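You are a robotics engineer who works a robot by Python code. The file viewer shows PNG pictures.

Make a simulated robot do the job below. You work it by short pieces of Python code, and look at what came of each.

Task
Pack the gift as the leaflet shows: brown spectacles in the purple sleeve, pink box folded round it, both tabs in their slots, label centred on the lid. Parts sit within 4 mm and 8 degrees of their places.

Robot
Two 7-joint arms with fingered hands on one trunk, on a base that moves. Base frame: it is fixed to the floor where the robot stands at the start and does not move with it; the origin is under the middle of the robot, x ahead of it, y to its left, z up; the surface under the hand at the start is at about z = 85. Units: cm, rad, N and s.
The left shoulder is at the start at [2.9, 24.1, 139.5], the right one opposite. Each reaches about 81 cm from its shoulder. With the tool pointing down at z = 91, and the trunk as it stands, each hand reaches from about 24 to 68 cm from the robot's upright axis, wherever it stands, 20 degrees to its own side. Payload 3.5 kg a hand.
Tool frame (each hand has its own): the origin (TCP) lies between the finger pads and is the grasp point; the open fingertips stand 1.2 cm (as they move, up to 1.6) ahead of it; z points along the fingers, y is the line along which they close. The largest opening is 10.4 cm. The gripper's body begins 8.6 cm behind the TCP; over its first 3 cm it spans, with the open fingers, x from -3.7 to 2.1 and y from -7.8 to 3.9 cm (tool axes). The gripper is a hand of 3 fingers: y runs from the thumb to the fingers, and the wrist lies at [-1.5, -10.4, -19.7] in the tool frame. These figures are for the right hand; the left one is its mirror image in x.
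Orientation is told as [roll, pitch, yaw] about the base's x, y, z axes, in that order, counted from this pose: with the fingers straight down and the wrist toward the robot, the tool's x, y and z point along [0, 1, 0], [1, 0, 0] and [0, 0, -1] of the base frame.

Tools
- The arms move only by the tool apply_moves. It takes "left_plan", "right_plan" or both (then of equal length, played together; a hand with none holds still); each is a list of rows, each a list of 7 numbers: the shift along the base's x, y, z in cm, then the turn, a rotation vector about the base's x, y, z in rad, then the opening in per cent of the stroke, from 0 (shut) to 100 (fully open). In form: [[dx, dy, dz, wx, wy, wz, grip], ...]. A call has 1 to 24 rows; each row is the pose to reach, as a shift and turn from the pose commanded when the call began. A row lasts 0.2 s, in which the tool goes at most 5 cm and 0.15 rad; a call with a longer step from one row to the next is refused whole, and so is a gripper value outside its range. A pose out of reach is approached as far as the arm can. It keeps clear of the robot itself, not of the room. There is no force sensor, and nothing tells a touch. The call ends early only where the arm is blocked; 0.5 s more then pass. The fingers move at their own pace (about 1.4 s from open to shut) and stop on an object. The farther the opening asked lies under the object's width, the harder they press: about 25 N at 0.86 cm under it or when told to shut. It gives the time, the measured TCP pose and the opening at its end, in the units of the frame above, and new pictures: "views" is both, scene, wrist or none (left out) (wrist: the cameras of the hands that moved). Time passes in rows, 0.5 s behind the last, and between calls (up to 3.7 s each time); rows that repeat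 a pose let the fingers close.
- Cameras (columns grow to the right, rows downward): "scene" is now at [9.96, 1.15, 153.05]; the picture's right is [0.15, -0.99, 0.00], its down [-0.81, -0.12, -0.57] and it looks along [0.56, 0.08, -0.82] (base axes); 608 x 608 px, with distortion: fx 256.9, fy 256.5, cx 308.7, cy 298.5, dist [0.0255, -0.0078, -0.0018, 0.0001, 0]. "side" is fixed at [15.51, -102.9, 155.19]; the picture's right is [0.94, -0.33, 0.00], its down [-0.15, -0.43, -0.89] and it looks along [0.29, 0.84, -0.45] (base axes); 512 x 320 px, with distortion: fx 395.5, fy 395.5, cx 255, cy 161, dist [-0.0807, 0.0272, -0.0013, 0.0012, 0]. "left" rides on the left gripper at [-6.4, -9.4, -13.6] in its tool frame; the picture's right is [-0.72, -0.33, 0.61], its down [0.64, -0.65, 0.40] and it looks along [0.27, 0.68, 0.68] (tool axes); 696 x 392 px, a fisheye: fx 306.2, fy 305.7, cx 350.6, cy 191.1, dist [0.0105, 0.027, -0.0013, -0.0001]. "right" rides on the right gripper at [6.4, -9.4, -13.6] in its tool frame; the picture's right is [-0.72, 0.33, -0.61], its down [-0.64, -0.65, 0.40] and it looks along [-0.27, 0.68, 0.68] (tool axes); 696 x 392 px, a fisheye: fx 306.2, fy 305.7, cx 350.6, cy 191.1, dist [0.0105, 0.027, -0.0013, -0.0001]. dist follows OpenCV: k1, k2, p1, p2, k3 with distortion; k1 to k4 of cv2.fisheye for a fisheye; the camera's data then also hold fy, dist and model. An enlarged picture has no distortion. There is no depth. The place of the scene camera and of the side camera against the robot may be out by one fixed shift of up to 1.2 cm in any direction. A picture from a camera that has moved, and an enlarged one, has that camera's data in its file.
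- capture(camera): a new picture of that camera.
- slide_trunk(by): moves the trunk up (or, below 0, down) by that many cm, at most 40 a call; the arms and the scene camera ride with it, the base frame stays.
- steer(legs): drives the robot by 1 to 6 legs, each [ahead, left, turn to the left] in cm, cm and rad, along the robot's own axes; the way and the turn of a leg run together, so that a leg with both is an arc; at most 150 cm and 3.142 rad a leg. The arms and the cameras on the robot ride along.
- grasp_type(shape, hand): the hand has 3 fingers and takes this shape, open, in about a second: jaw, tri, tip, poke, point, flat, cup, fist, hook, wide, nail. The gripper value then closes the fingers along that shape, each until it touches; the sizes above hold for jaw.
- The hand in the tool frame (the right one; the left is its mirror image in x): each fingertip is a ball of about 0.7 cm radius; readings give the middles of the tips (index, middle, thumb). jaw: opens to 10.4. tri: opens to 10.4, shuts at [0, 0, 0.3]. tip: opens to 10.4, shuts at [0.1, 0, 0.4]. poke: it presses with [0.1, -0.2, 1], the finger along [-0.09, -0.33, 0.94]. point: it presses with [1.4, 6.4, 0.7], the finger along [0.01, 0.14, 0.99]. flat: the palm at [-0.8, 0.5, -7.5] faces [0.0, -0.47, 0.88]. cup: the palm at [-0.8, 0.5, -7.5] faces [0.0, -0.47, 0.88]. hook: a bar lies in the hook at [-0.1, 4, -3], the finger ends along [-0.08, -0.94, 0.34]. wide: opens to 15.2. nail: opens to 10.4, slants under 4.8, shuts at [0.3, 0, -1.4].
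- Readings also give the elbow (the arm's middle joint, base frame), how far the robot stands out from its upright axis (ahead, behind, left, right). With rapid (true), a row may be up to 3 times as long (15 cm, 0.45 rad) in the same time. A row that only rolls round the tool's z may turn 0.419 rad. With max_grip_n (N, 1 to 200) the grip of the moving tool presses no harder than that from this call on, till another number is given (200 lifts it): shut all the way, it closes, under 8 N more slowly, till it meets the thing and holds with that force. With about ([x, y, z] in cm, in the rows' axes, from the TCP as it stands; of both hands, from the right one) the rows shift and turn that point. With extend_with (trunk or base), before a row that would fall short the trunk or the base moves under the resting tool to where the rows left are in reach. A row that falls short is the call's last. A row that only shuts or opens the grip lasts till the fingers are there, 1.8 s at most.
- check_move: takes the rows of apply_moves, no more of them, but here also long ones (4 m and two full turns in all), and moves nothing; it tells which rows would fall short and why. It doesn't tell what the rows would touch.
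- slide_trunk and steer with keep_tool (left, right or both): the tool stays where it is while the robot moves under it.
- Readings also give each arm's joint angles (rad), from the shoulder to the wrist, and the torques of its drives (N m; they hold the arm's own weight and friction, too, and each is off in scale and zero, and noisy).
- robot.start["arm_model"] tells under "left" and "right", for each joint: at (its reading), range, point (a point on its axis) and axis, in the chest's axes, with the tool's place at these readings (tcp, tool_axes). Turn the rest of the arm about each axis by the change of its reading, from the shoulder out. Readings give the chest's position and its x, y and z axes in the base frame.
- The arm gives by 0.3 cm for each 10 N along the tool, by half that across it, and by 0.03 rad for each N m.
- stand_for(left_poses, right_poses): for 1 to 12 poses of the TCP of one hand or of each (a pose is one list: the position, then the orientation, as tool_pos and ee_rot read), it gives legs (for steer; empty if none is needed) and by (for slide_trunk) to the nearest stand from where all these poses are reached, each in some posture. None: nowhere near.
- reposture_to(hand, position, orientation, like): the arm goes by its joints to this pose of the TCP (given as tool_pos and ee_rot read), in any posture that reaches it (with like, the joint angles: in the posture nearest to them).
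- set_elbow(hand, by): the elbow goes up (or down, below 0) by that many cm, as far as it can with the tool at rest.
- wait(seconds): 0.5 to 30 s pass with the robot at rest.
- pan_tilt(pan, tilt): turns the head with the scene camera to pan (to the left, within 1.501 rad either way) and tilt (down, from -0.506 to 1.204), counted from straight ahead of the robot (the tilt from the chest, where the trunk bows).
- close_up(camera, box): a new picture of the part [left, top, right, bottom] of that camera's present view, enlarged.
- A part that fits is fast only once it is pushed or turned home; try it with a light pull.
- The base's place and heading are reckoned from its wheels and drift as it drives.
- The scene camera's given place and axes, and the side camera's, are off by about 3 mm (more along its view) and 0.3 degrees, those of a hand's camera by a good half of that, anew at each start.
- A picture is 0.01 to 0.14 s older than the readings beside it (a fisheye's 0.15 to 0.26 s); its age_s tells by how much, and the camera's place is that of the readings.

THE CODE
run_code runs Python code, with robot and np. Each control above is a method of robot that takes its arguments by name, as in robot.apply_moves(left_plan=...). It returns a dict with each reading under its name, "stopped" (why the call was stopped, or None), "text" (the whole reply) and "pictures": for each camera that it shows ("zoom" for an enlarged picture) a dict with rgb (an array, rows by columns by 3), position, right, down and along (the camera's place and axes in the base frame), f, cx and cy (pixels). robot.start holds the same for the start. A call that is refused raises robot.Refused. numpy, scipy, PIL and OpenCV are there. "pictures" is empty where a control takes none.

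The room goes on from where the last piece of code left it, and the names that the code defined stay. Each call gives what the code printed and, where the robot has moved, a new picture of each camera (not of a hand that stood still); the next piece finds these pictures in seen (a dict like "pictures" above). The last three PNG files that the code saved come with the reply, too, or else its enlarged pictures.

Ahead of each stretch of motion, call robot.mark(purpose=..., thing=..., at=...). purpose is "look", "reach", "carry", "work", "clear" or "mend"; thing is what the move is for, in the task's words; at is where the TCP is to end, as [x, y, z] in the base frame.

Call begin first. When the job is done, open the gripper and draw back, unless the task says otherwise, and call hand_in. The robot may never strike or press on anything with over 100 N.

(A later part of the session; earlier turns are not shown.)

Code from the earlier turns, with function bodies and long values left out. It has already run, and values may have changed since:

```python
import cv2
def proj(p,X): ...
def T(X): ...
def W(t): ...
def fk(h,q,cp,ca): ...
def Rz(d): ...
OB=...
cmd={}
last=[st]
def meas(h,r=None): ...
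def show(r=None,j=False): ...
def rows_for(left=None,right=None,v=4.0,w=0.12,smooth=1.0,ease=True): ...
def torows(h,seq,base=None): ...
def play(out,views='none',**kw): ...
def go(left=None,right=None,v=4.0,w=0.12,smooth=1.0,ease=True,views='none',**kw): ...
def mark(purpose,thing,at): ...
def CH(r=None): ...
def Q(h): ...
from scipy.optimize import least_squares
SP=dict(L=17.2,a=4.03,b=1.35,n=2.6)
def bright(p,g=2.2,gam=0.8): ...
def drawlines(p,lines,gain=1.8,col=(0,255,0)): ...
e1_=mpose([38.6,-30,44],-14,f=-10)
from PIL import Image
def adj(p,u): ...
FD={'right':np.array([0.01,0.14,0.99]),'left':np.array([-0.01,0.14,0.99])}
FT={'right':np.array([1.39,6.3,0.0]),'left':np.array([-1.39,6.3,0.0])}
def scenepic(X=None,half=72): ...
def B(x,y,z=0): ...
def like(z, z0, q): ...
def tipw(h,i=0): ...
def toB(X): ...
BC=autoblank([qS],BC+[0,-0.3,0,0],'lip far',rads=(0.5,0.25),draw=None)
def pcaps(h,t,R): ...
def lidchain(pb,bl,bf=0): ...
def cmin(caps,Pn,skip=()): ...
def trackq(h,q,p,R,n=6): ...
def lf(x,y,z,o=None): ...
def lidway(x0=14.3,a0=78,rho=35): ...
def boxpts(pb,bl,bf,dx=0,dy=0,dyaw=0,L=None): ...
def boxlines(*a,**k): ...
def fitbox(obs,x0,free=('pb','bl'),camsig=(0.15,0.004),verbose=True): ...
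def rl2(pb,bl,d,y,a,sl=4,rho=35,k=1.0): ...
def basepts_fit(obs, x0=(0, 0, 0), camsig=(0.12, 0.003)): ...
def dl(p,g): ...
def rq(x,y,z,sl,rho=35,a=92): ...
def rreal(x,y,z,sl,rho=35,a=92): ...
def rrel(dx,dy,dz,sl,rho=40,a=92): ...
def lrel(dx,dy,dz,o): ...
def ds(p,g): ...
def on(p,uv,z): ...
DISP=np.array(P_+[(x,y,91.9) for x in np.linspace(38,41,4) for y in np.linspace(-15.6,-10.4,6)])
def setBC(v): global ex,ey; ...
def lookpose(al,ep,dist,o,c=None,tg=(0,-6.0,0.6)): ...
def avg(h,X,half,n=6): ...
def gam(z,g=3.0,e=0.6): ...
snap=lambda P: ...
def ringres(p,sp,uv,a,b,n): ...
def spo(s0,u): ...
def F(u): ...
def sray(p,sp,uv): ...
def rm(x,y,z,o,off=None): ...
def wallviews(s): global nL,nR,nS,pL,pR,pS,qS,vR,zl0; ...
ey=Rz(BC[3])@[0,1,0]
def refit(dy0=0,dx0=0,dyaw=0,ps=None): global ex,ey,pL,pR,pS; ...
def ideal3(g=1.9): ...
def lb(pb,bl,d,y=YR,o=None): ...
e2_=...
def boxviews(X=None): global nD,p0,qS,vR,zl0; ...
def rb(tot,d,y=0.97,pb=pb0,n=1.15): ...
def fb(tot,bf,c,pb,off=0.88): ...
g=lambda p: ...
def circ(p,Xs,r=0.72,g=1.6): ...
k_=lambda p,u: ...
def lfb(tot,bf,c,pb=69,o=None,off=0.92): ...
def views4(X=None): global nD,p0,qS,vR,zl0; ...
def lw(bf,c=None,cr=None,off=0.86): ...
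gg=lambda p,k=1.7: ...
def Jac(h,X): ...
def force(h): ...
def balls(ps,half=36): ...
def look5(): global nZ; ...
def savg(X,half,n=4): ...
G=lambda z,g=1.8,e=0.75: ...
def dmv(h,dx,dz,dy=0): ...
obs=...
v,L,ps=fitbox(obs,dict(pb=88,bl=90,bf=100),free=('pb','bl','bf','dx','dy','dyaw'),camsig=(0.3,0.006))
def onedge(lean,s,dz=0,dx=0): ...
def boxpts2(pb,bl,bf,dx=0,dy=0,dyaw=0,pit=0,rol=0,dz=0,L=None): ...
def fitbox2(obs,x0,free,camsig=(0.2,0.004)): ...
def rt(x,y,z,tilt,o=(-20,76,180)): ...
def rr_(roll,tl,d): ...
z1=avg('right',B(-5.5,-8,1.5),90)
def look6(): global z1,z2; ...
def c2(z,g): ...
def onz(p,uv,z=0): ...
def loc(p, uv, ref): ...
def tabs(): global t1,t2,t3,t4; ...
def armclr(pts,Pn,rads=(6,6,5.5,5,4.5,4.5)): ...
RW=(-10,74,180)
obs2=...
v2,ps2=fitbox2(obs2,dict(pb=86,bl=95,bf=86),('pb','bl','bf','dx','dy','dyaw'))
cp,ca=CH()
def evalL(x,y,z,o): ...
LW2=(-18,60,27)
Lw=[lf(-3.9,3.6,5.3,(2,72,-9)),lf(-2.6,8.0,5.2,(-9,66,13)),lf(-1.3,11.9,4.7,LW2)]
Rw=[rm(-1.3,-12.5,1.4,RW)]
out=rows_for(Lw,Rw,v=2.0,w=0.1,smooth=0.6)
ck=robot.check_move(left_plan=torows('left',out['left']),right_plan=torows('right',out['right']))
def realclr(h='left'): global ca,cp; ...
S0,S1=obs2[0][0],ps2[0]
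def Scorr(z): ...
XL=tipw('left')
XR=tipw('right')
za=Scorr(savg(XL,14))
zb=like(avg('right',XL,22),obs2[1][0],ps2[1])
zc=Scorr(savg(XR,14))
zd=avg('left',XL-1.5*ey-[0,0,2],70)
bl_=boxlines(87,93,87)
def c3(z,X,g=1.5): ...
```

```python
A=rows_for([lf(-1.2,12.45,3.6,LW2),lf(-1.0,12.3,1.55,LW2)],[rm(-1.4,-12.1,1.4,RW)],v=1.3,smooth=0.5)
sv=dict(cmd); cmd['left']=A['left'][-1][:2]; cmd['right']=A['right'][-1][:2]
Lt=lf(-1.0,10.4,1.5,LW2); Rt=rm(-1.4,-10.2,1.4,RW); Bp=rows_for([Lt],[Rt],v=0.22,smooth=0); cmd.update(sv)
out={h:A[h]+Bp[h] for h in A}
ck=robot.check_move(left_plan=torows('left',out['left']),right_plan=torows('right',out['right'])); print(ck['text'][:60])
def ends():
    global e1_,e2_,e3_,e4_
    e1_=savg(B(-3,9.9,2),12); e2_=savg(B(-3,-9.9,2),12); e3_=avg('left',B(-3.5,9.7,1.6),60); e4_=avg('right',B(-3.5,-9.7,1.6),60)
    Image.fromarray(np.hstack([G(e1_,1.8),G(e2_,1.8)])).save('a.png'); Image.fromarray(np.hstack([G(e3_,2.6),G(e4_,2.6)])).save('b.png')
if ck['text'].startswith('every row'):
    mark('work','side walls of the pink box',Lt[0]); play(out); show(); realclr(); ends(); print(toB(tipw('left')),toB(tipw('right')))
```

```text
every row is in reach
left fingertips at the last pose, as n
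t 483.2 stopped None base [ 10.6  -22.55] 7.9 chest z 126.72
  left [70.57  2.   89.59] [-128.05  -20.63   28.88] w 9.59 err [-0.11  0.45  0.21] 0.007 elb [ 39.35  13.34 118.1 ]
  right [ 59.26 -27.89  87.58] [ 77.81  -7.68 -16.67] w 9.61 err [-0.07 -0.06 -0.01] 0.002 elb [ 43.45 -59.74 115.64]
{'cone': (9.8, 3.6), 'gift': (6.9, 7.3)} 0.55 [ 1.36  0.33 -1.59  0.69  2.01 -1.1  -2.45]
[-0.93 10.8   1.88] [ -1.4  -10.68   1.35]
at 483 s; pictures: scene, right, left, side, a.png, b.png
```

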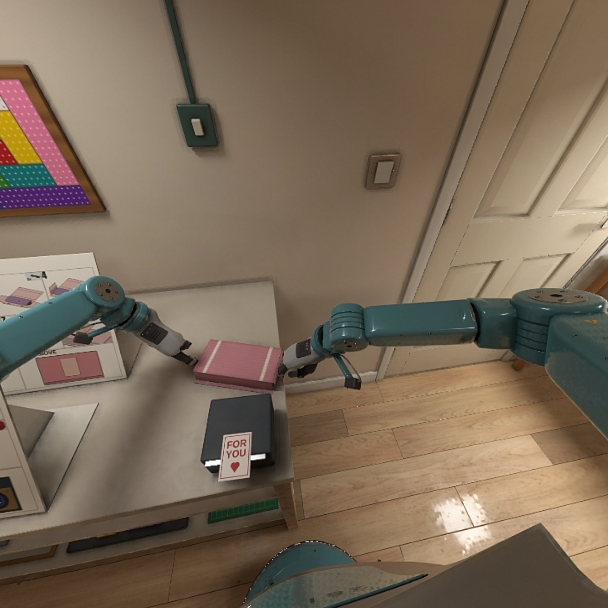

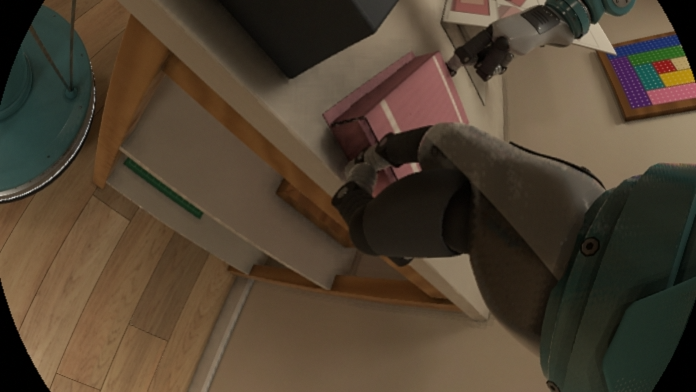

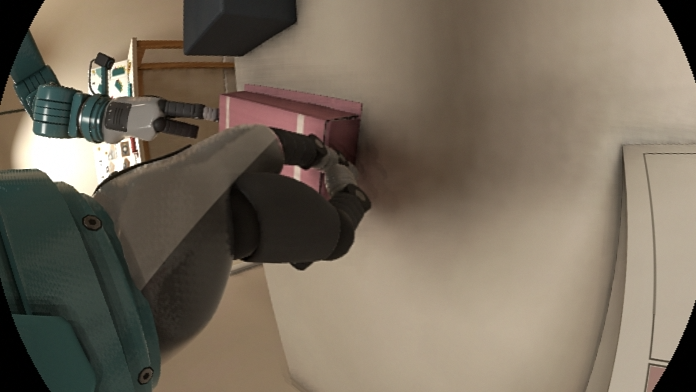

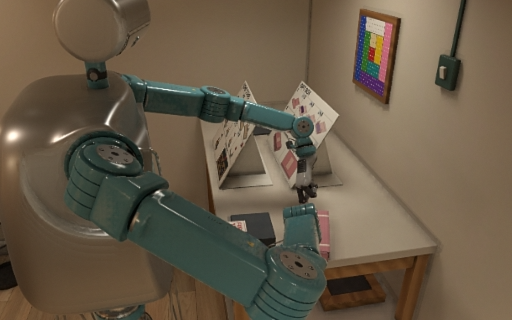

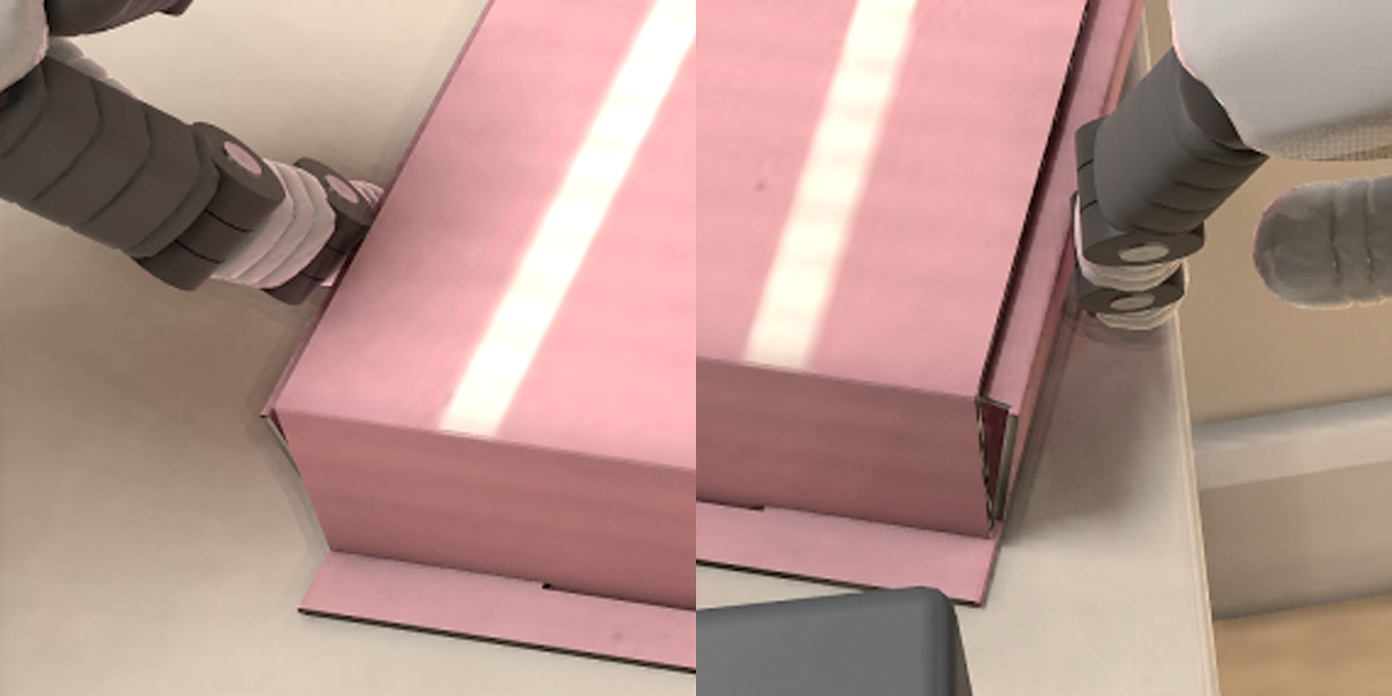

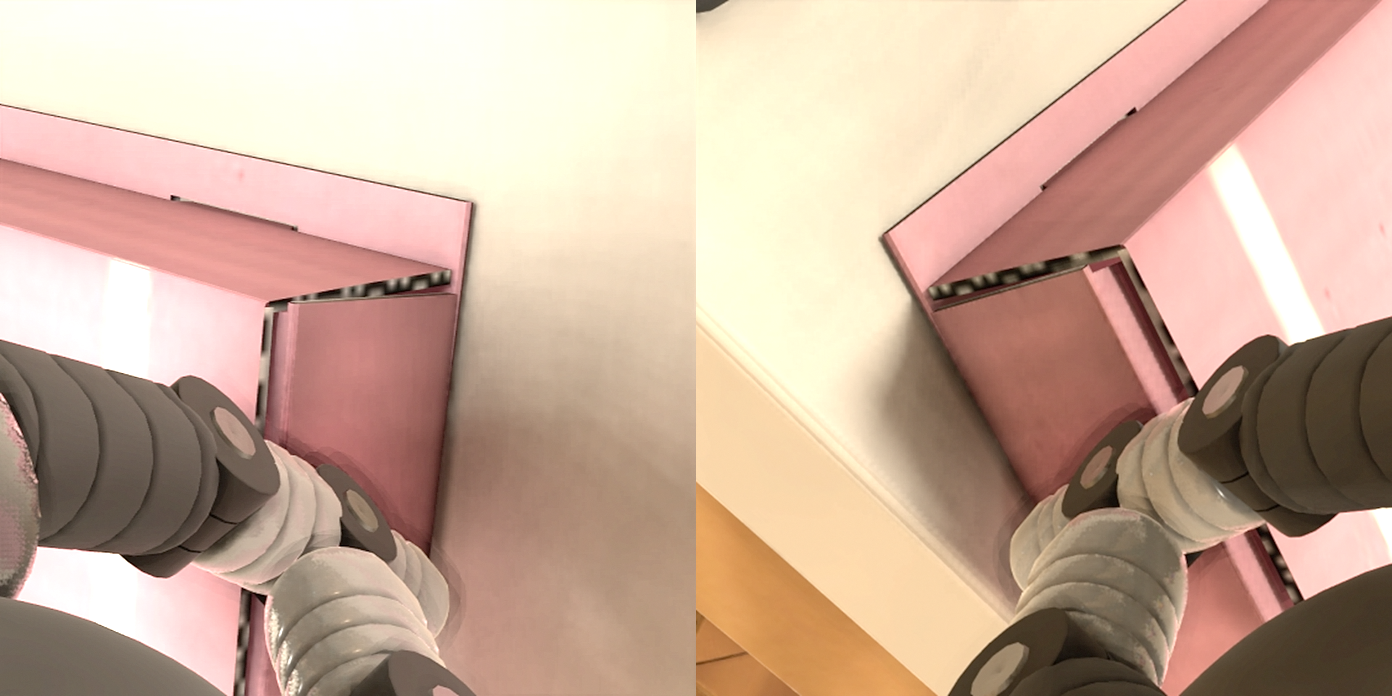

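```python
Lt=dmv('left',0,-0.1,-0.5); Rt=dmv('right',0,0,0.6)
mark('work','side walls of the pink box',Lt[0]); go(left=[Lt],right=[Rt],v=0.12,smooth=0); ends(); print(toB(tipw('left')),toB(tipw('right')),last[0]['left_fingertips'][0],last[0]['right_fingertips'][0])
```

```text
t 485.1 stopped None base [ 10.6  -22.55] 7.9 chest z 126.72
  left [70.47  1.81 89.48] [-128.34  -20.8    28.59] w 9.59 err [-0.05  0.73  0.2 ] 0.012 elb [ 39.53  13.24 117.86]
  right [ 59.4  -27.62  87.5 ] [ 78.1   -7.96 -16.56] w 9.61 err [-0.12 -0.35 -0.09] 0.007 elb [ 43.57 -59.24 115.21]
[-1.05 10.46  1.66] [ -1.25 -10.6    1.1 ] [-1.33, 6.09, 0.13] [1.34, 5.95, 0.25]
at 485 s; pictures: scene, right, side, a.png, b.png
```

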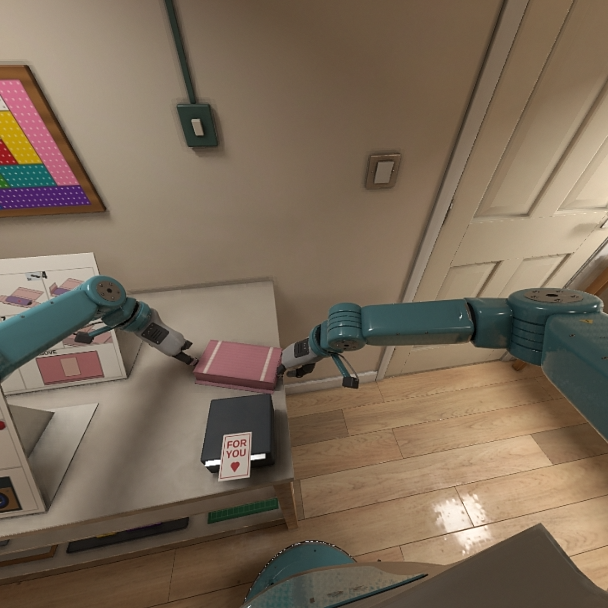

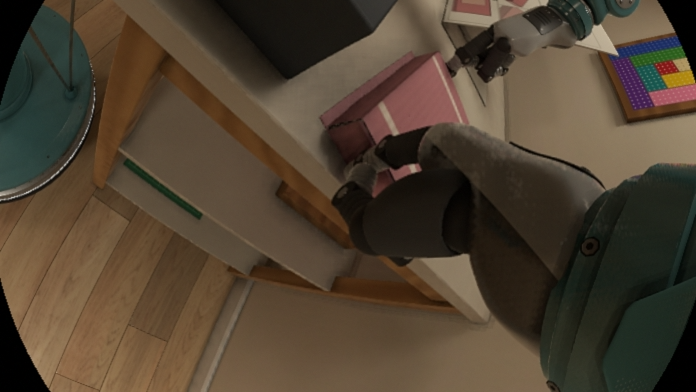

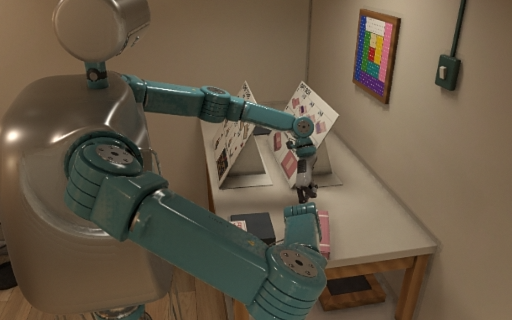

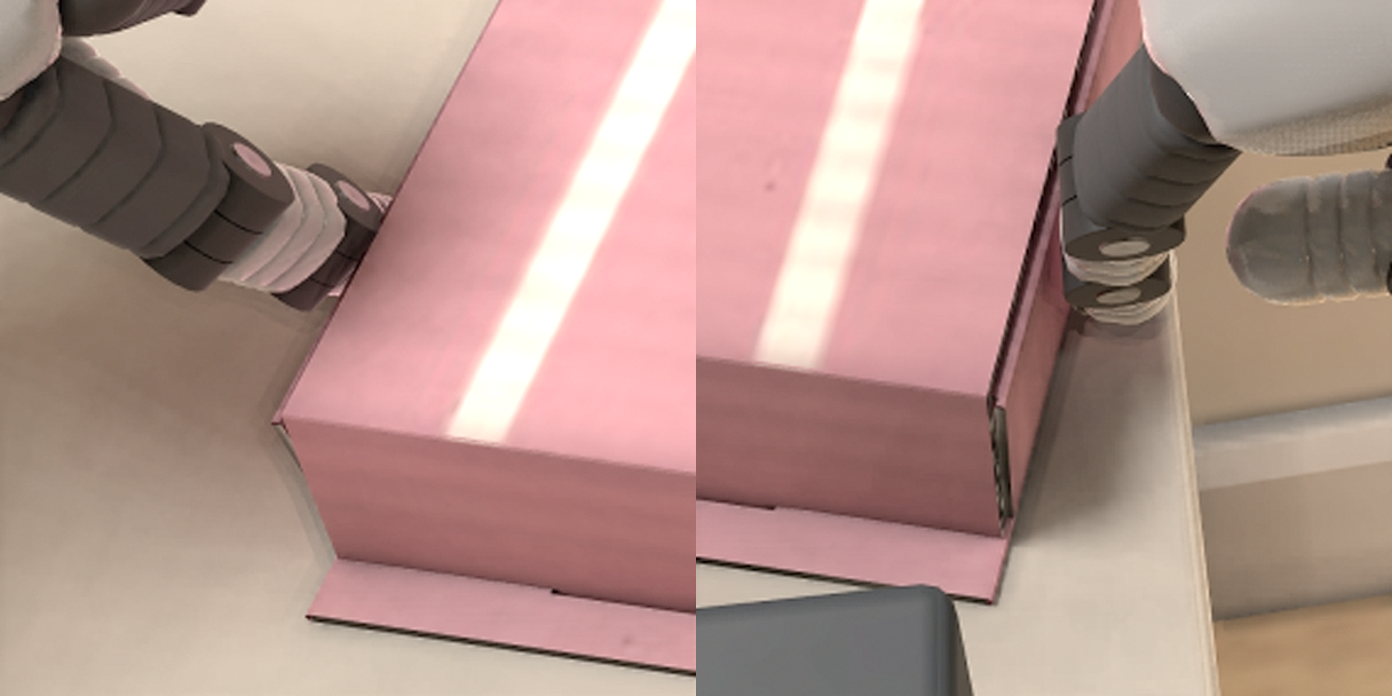

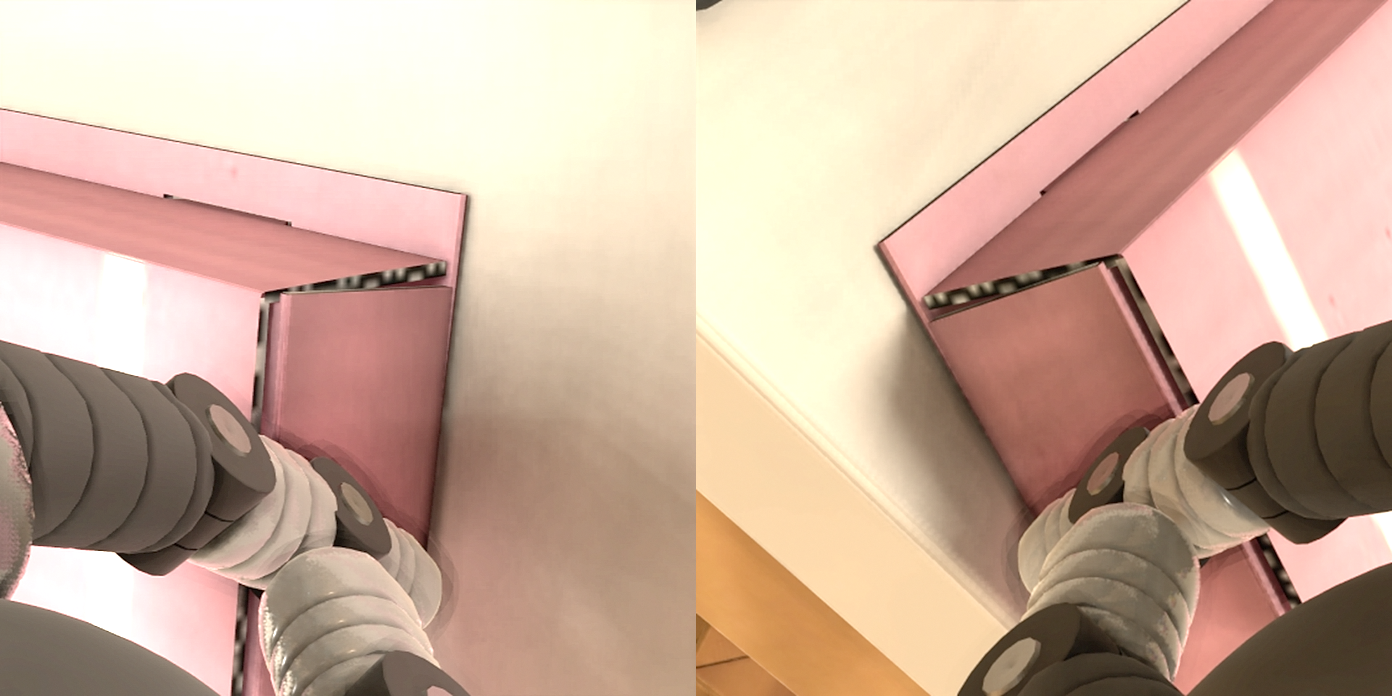

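```python
C0=BC.copy(); C1=np.array([63.4,-10.6,84.96,0.0])
def carried(h,s,extra=0):
    p,R=cmd[h]; b=p+R@FT[h]; dy=(C1[3]-C0[3])*s; c=C0[:3]+(C1[:3]-C0[:3])*s
    b2=c+Rz(dy)@(b-C0[:3]); R2=Rz(dy+extra*s)@R; return (b2-R2@FT[h],R2,100)
cp,ca=CH()
for extra in(0,-5,-9):
    t=carried('left',1,extra); q,err,mg,pts,_=trackq('left',Q('left'),*t[:2],n=10); c=pcaps('left',*t[:2])
    print(extra,round(mg,2),{k:(cmin(c,np.array(OB[k])),float(armclr(pts,np.array(OB[k])))) for k in('cone','gift')},q.round(2),pts[3].round(0))
for extra in(0,10,25):
    t=carried('right',1,extra); q,err,mg,pts,_=trackq('right',Q('right'),*t[:2],n=10); c=pcaps('right',*t[:2]); print('R',extra,round(mg,2),cmin(c,DISP),q.round(2),min(min(a[2],b[2])-r for n,a,b,r in c if n!='index')-84.8)
```

```text
0 0.83 {'cone': ((np.float64(4.2), 'cam'), 2.8), 'gift': ((np.float64(10.1), 'th3'), 11.6)} [ 1.41  0.64 -1.74  1.29  1.8  -0.77 -1.8 ] [ 35.  21. 120.]
-5 0.87 {'cone': ((np.float64(4.5), 'cam'), 2.5), 'gift': ((np.float64(9.8), 'th3'), 10.9)} [ 1.39  0.61 -1.7   1.22  1.86 -0.83 -1.95] [ 36.  21. 119.]
-9 0.89 {'cone': ((np.float64(5.0), 'cam'), 2.3), 'gift': ((np.float64(9.6), 'th3'), 10.4)} [ 1.38  0.59 -1.67  1.17  1.89 -0.88 -2.06] [ 36.  20. 119.]
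R 0 0.95 (np.float64(7.2), 'index2') [ 1.27  0.6  -1.61  1.49  1.41 -0.73 -0.81] 3.569603048833315
R 10 0.95 (np.float64(7.4), 'index2') [ 1.27  0.55 -1.58  1.35  1.62 -0.8  -1.17] 3.569603048833315
R 25 0.84 (np.float64(7.7), 'index2') [ 1.27  0.43 -1.52  1.1   1.82 -0.97 -1.62] 3.569603048833315
at 485 s; pictures: none, as the robot has not moved
```

```python
C1=np.array([63.4,-10.9,84.96,0.0])
n=18; s_=(1-np.cos(np.pi*np.arange(1,n+1)/n))/2
out={'left':[carried('left',s,-3) for s in s_],'right':[carried('right',s,8) for s in s_]}
ck=robot.check_move(left_plan=torows('left',out['left']),right_plan=torows('right',out['right'])); print(ck['text'][:60])
if ck['text'].startswith('every row'):
    mark('mend','pink box, set straight on the table',out['right'][-1][0]); play(out); show(); realclr()
    BC[:]=C1; ex=Rz(BC[3])@[1,0,0]; ey=Rz(BC[3])@[0,1,0]; ends(); qS=scenepic(B(0,0,2),52); Image.fromarray(drawlines(Scorr(qS),boxlines(87,93,87),1.4)).save('c.png')
```

```text
every row is in reach
left fingertips at the last pose, as n
t 489.5 stopped None base [ 10.6  -22.55] 7.9 chest z 126.59
  left [65.67  4.4  89.31] [-113.38  -21.08   28.42] w 0.02 err [-0.09  0.96  0.03] 0.021 elb [ 35.6   21.14 119.63]
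  right [ 64.92 -27.03  87.58] [104.74  -8.31 -16.27] w 9.61 err [ 0.05 -0.61 -0.01] 0.015 elb [ 45.57 -56.04 116.19]
{'cone': (3.9, 2.3), 'gift': (9.5, 11.1)} 0.83 [ 1.41  0.63 -1.73  1.25  1.84 -0.82 -1.9 ]
at 489 s; pictures: scene, right, left, side, a.png, b.png, c.png
```

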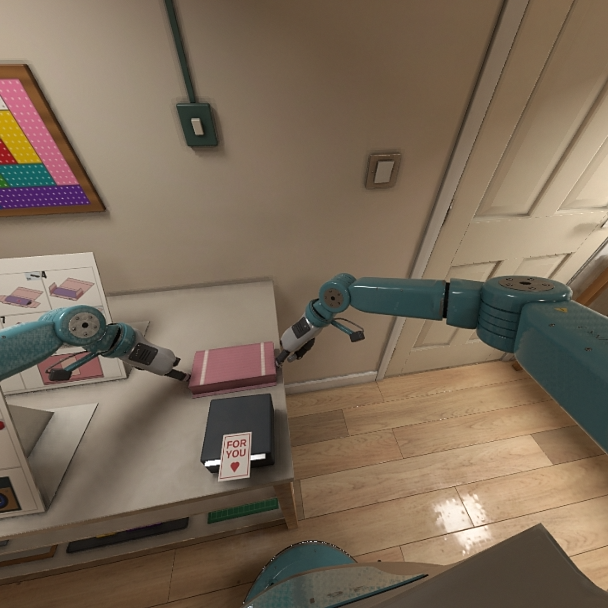

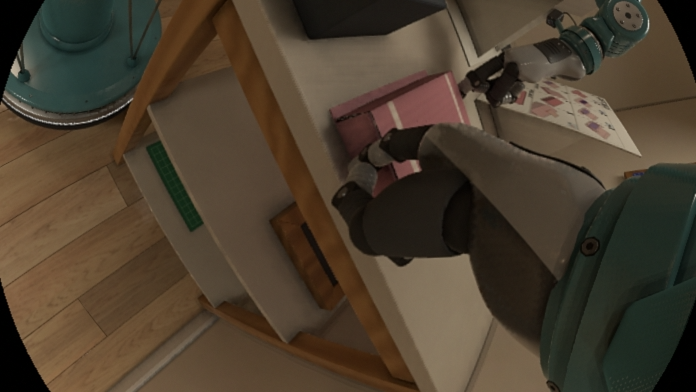

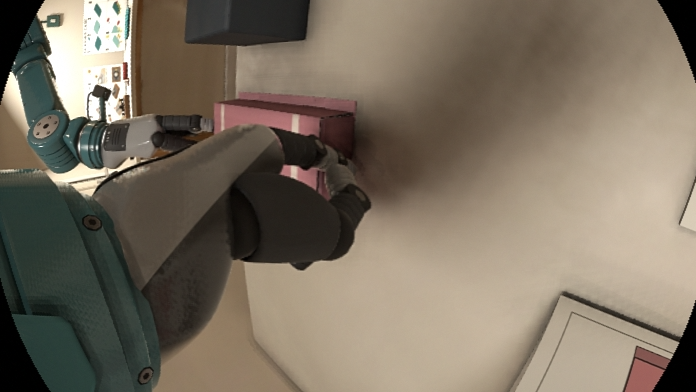

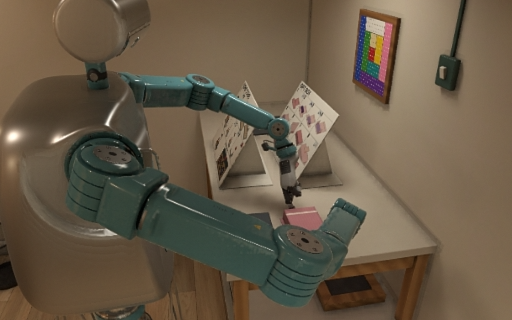

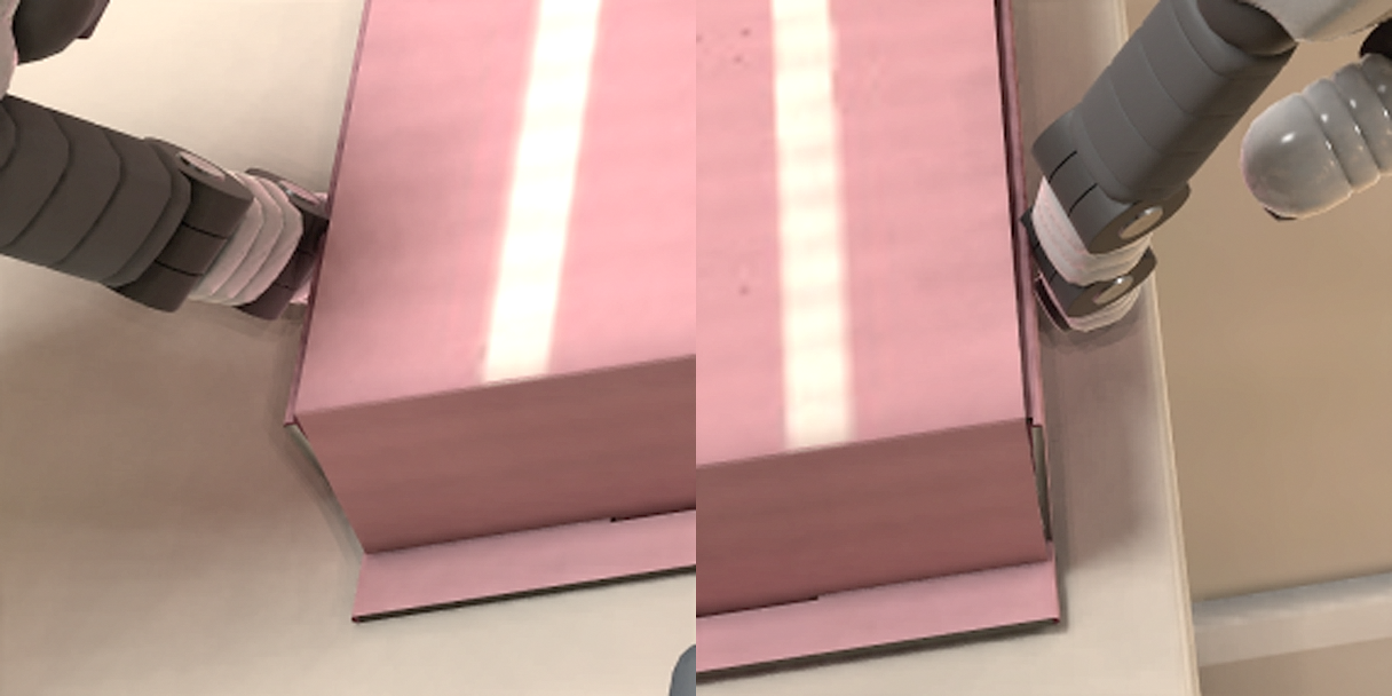

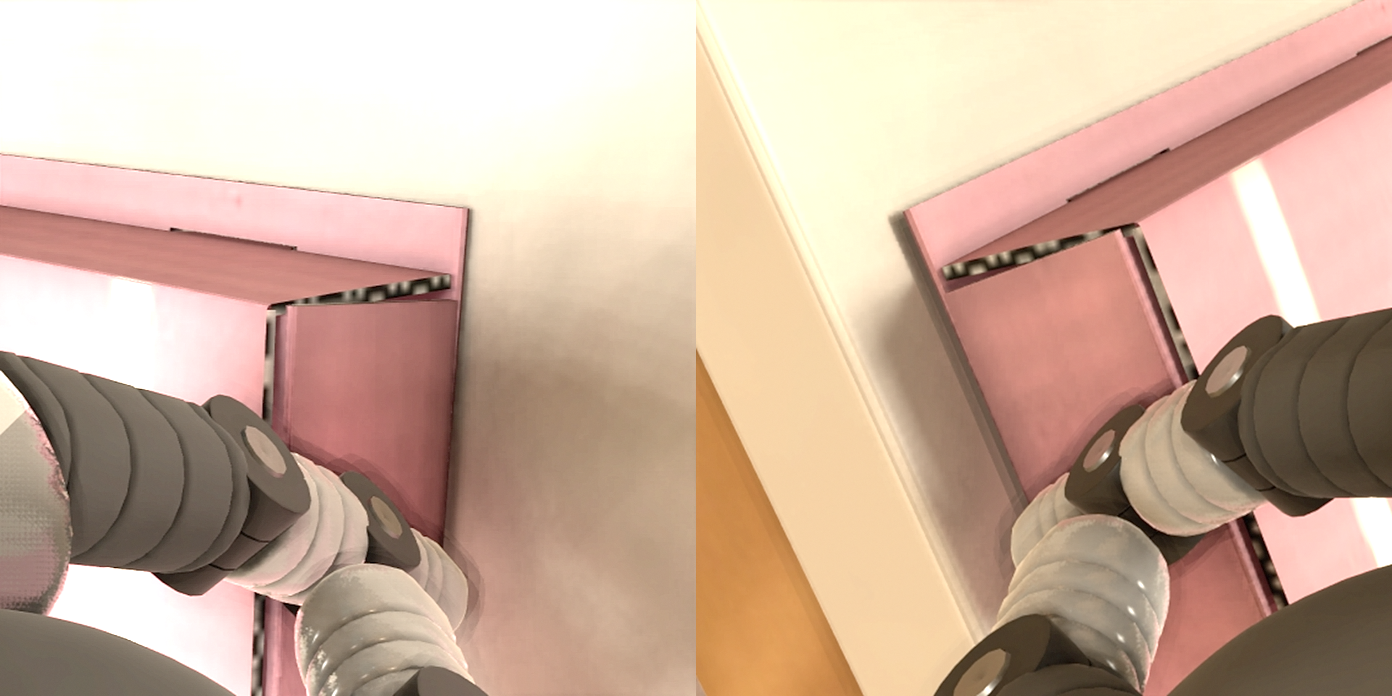

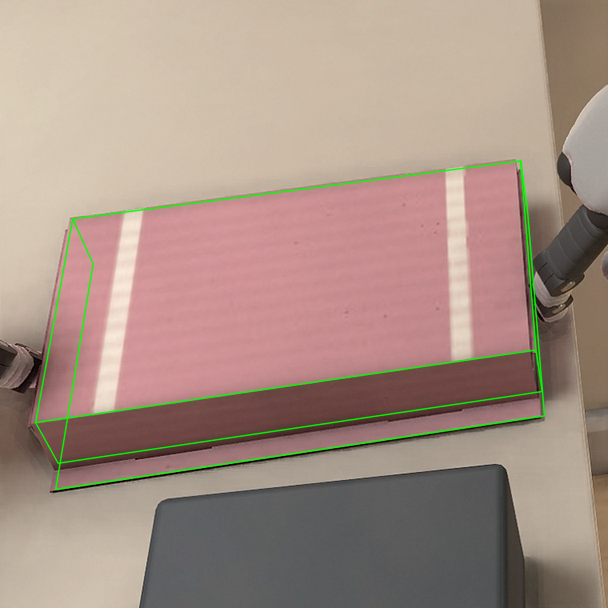

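```python
Lw=[dmv('left',0,-0.1,0.6),dmv('left',0,-0.1,1.85)]; Rw=[dmv('right',0,-0.2,-0.6),dmv('right',0,-0.2,-1.9)]
mark('clear','side walls of the pink box',Lw[-1][0]); go(left=Lw,right=Rw,v=0.25,smooth=0.5); ends(); print(toB(tipw('left')),toB(tipw('right')))
qS=scenepic(B(0,0,2),52); Image.fromarray(bright(qS,1.4)).resize((1216,1216),Image.BICUBIC).save('c.png')
```

```text
t 492.0 stopped None base [ 10.6  -22.55] 7.9 chest z 126.6
  left [65.59  5.33 89.23] [-112.52  -20.23   28.88] w 0.02 err [-0.17  0.04  0.05] 0.001 elb [ 34.93  21.36 119.5 ]
  right [ 64.82 -28.21  87.37] [104.11  -7.79 -16.62] w 0.0 err [-0.05  0.11 -0.02] 0.003 elb [ 45.43 -56.75 116.52]
[-1.28 11.23  1.49] [ -1.51 -11.52   1.21]
at 492 s; pictures: scene, right, left, side, a.png, b.png, c.png
```

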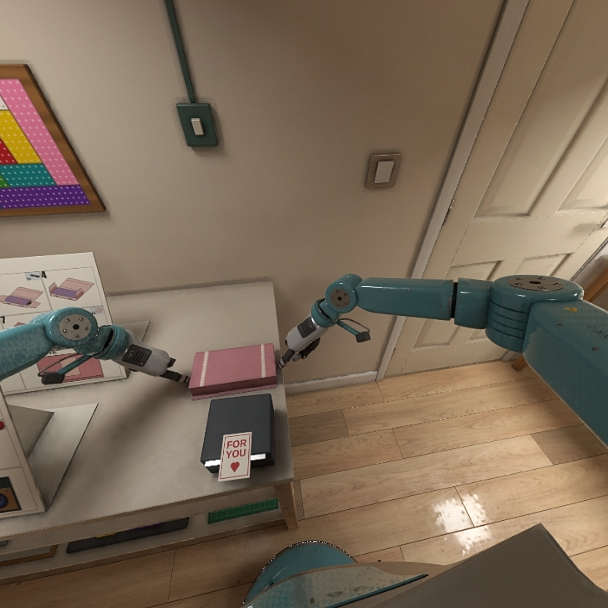

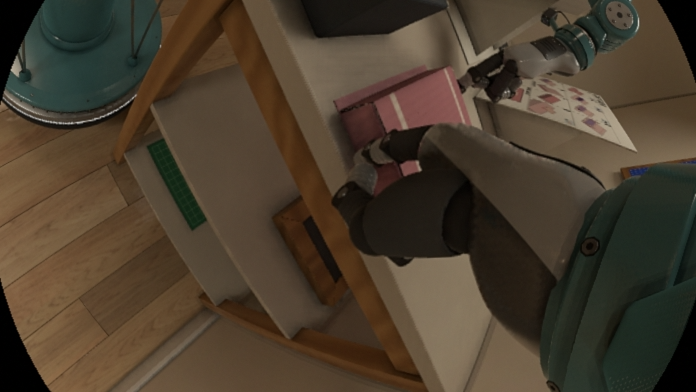

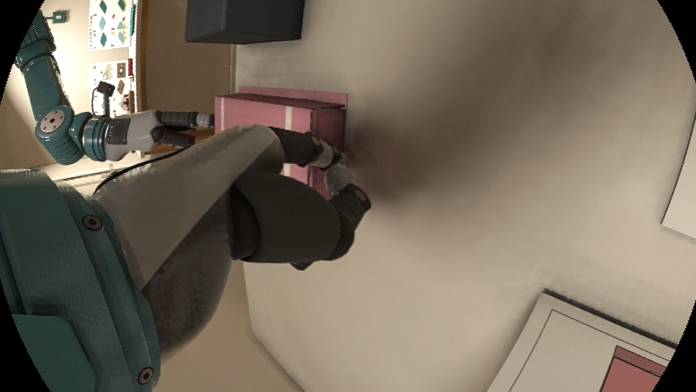

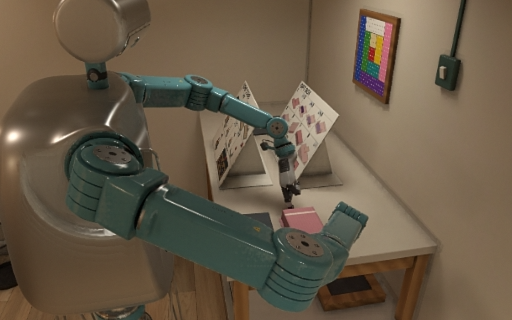

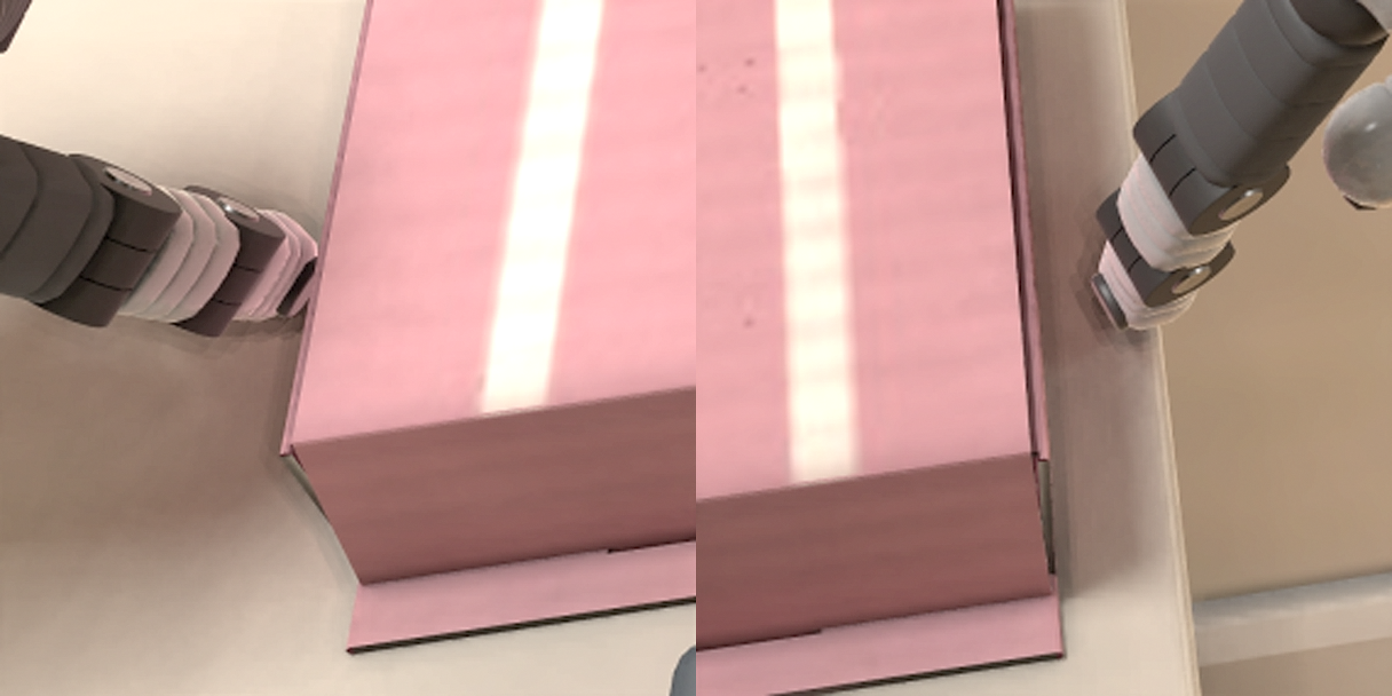

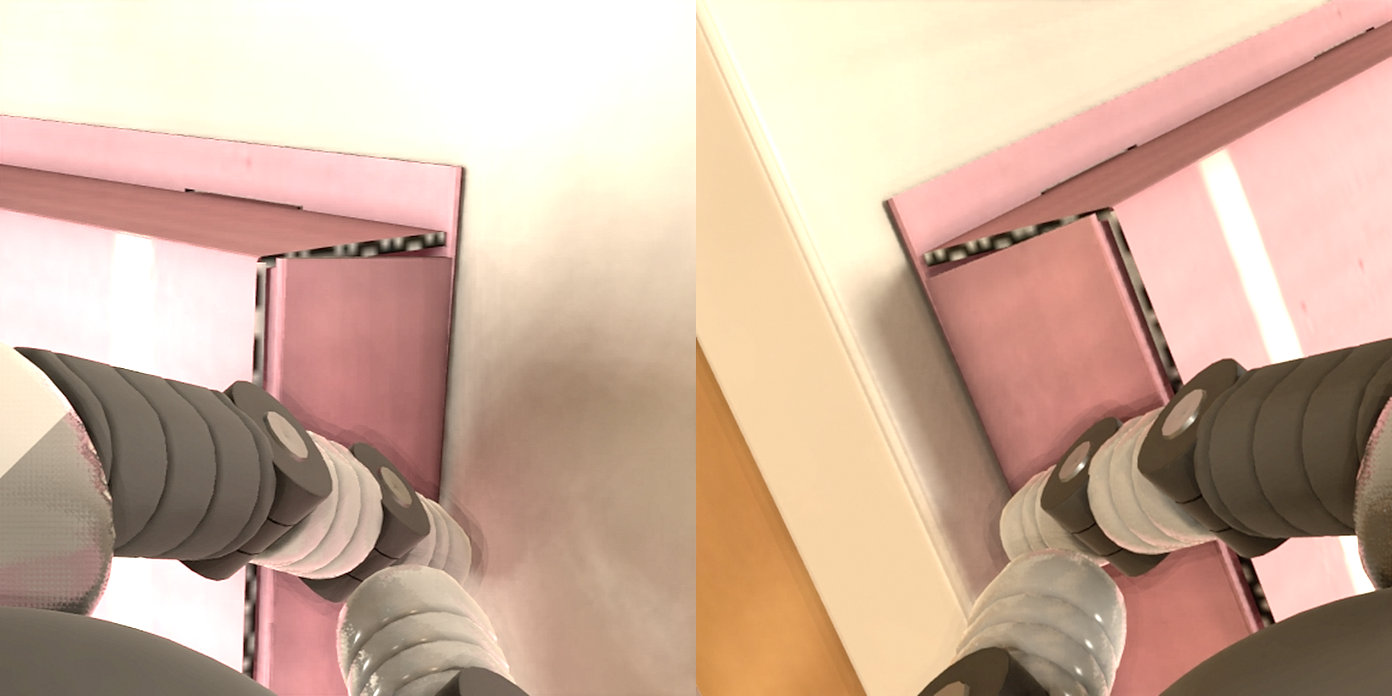

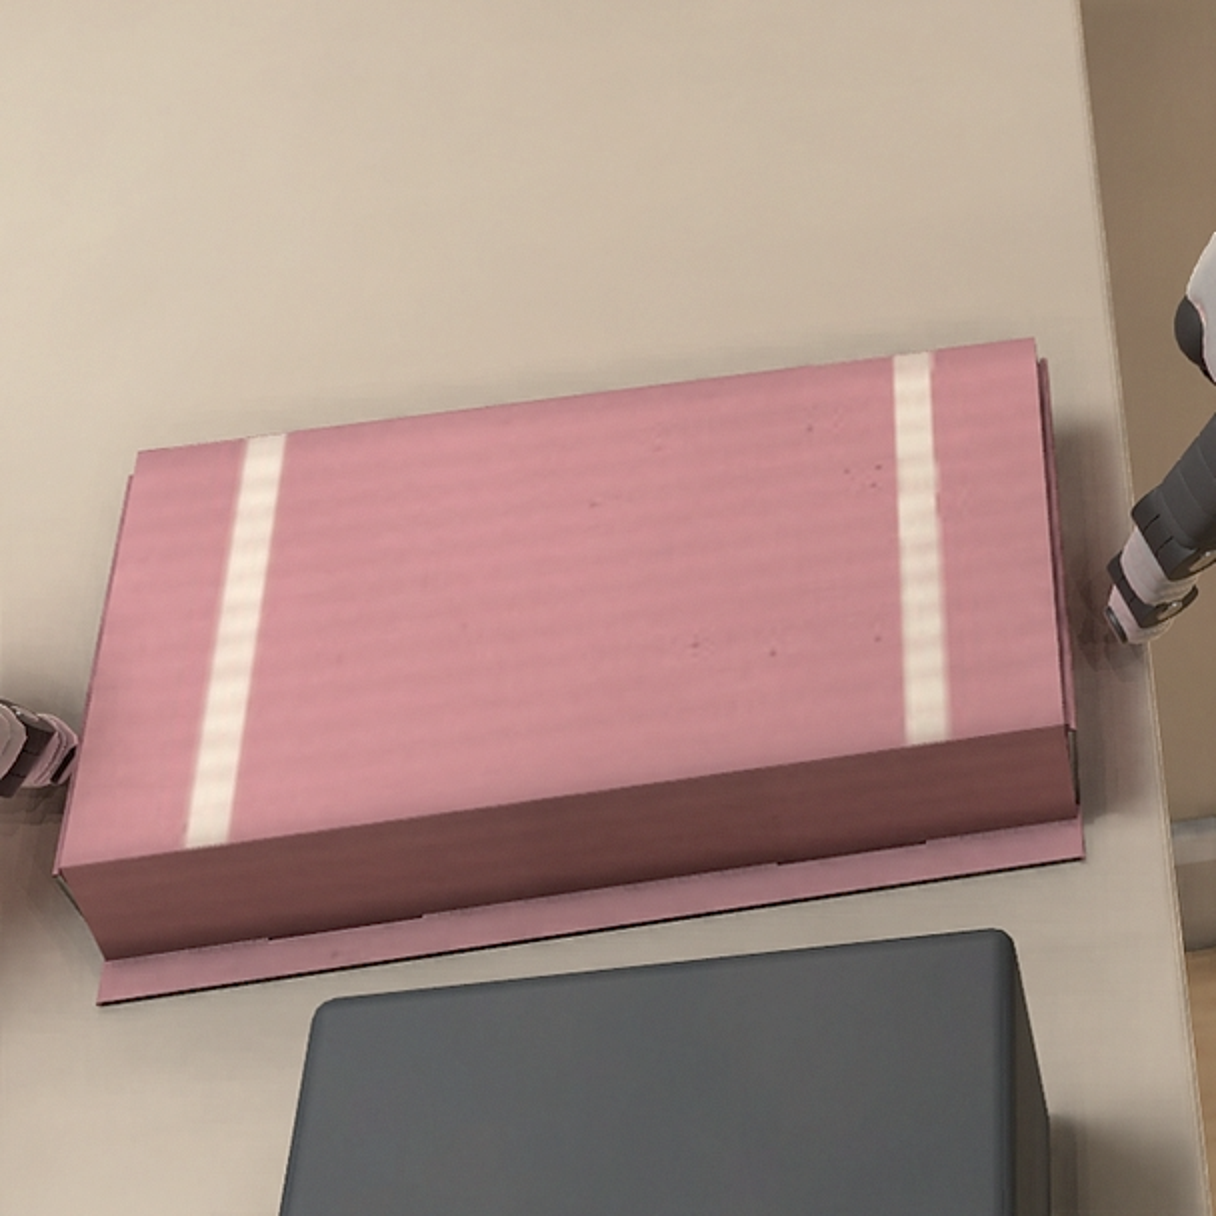

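```python
BCnow=BC.copy(); BC[:]=[63.71,-11.93,84.96,-16.3]
pts3={'fR':(boxpts(86.33,92.02,88.66)['fR'],(444,525)),'lipR':(B(-5.84,-9.72,0),(33,577)),'s1':(B(-5.05,-3.5,0),(427,345)),'s2':(B(-5.05,-6.53,0),(323,450)),'s3':(B(-4.72,-6.53,0),(343,467)),'w0':(B(-4.68,-9.8,0),(163,659))}
Xw=W(np.array([v_[0] for v_ in pts3.values()])); uv=np.array([v_[1] for v_ in pts3.values()])*z1['rgb'].shape[1]/696
s=least_squares(lambda u:np.r_[(proj(adj(z1,u),Xw)-uv).ravel()/3,u/np.repeat((0.3,0.01),3)],np.zeros(6)+1e-6); zz=adj(z1,s.x); print(s.x.round(3),(s.fun[:12]*3).round(1))
def rim(dx,dy,y=-8.95):
    a=np.linspace(0,2*np.pi,120); return [B(dx+SP['a']*np.sign(np.cos(t))*abs(np.cos(t))**(2/SP['n']),dy+y,SP['b']*(1+np.sign(np.sin(t))*abs(np.sin(t))**(2/SP['n']))) for t in a]
im=np.ascontiguousarray(gam(z1,4,0.7)); K=4; x0,y0,w_,h_=200,490,300,190
big=np.ascontiguousarray(cv2.resize(im[y0:y0+h_,x0:x0+w_],None,fx=K,fy=K,interpolation=cv2.INTER_CUBIC))
for (dx,dy),col in(((0,0),(0,255,0)),((0.45,0),(255,255,0)),((0,0.5),(0,255,255)),((0,-0.5),(0,0,255))):
    u=(proj(zz,W(np.array(rim(dx,dy))))-[x0,y0]+0.5)*K; cv2.polylines(big,[u.astype(np.int32)],False,col,1,cv2.LINE_AA)
Image.fromarray(big).save('a.png'); BC[:]=BCnow
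```

```text
[ 0.01 -0.06 -0.19  0.    0.01 -0.  ] [ 0.1 -0.2  5.1 -3.1  1.2 -0.4 -2.5 -2.4 -0.7  0.5 -4.1  5.3]
at 492 s; pictures: a.png
```

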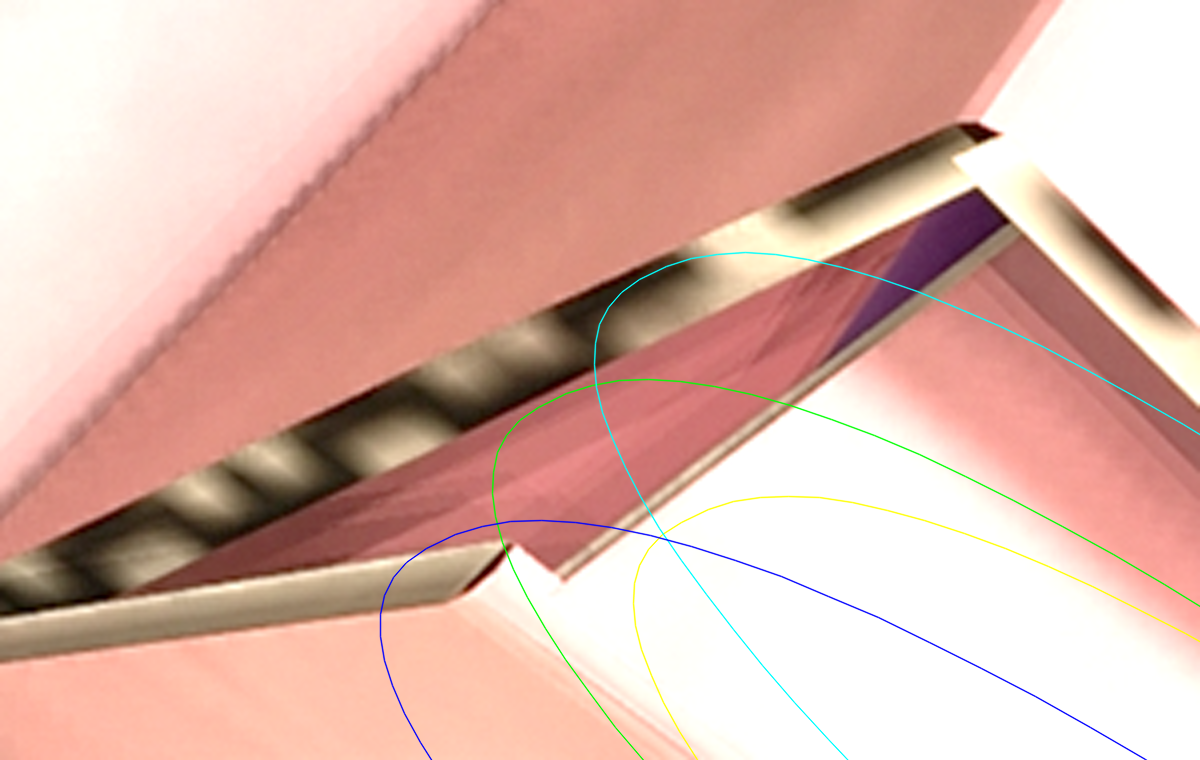

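```python
cS=Scorr(qS); s12=qS['rgb'].shape[1]/1216
obs3=[(cS,{'lL':(137,451),'lR':(1033,338),'fL':(62,868),'fR':(1065,726),'eL':(106,959),'eR':(1077,817),'lipL':(98,1003),'lipR':(1084,856)},s12),(e3_,{'lipL':(463,168),'fL':(260,262),'eL':(445,238)},e3_['rgb'].shape[1]/696),(e4_,{'lipR':(190,201),'fR':(411,213),'eR':(229,260)},e4_['rgb'].shape[1]/696)]
v3,ps3=fitbox2(obs3,dict(pb=87,bl=93,bf=85),('pb','bl','bf','dx','dy','dyaw')); print(lidchain(v3['pb'],v3['bl'],v3['bf'])); setBC(v3)
print('cams',[toB(T(p['position'])).round(2) for p in ps3],[ (p['position']-o[0]['position']).round(2) for p,o in zip(ps3,obs3)])
print(toB(tipw('right')),toB(tipw('left')))
cp,ca=CH(); pc,Rc=cmd['right']
for dxx in(6,8,10,12):
    q,err,mg,pts,_=trackq('right',Q('right'),pc+dxx*ex,Rc); print(dxx,round(err,2),round(mg,2),q.round(2))
```

```text
{'pb': 85.79, 'bl': 94.5, 'bf': 82.8, 'dx': -0.38, 'dy': 0.21, 'dyaw': -0.23} res cm [-0.    0.08  0.07  0.04 -0.04 -0.01 -0.   -0.04 -0.05 -0.04  0.03 -0.05  0.03 -0.01 -0.04  0.02 -0.06 -0.    0.07  0.03  0.01 -0.03  0.03 -0.
 -0.02  0.03 -0.03 -0.03]
[[ 4.8  -0.09]
 [ 5.03  3.1 ]
 [-4.61  3.05]
 [-4.98  0.07]]
BC [ 63.02 -10.69  84.96  -0.23]
cams [array([-37.27, -12.24,  57.86]), array([-6.5 , 26.24, 15.67]), array([ -5.81, -27.7 ,  14.88])] [array([0.1 , 0.01, 0.06]), array([-0.03,  0.09, -0.23]), array([-0.06, -0.11, -0.22])]
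[ -1.08 -11.74   1.21] [-0.94 11.01  1.49]
6 0.0 0.85 [ 1.26  0.45 -1.49  1.    1.77 -0.89 -1.44]
8 0.0 0.77 [ 1.27  0.37 -1.46  0.82  1.82 -0.94 -1.56]
10 0.0 0.52 [ 1.29  0.25 -1.42  0.56  1.87 -1.   -1.71]
12 1.36 0.0 [ 1.32  0.   -1.34  0.03  1.94 -1.11 -2.  ]
at 492 s; pictures: none, as the robot has not moved
```

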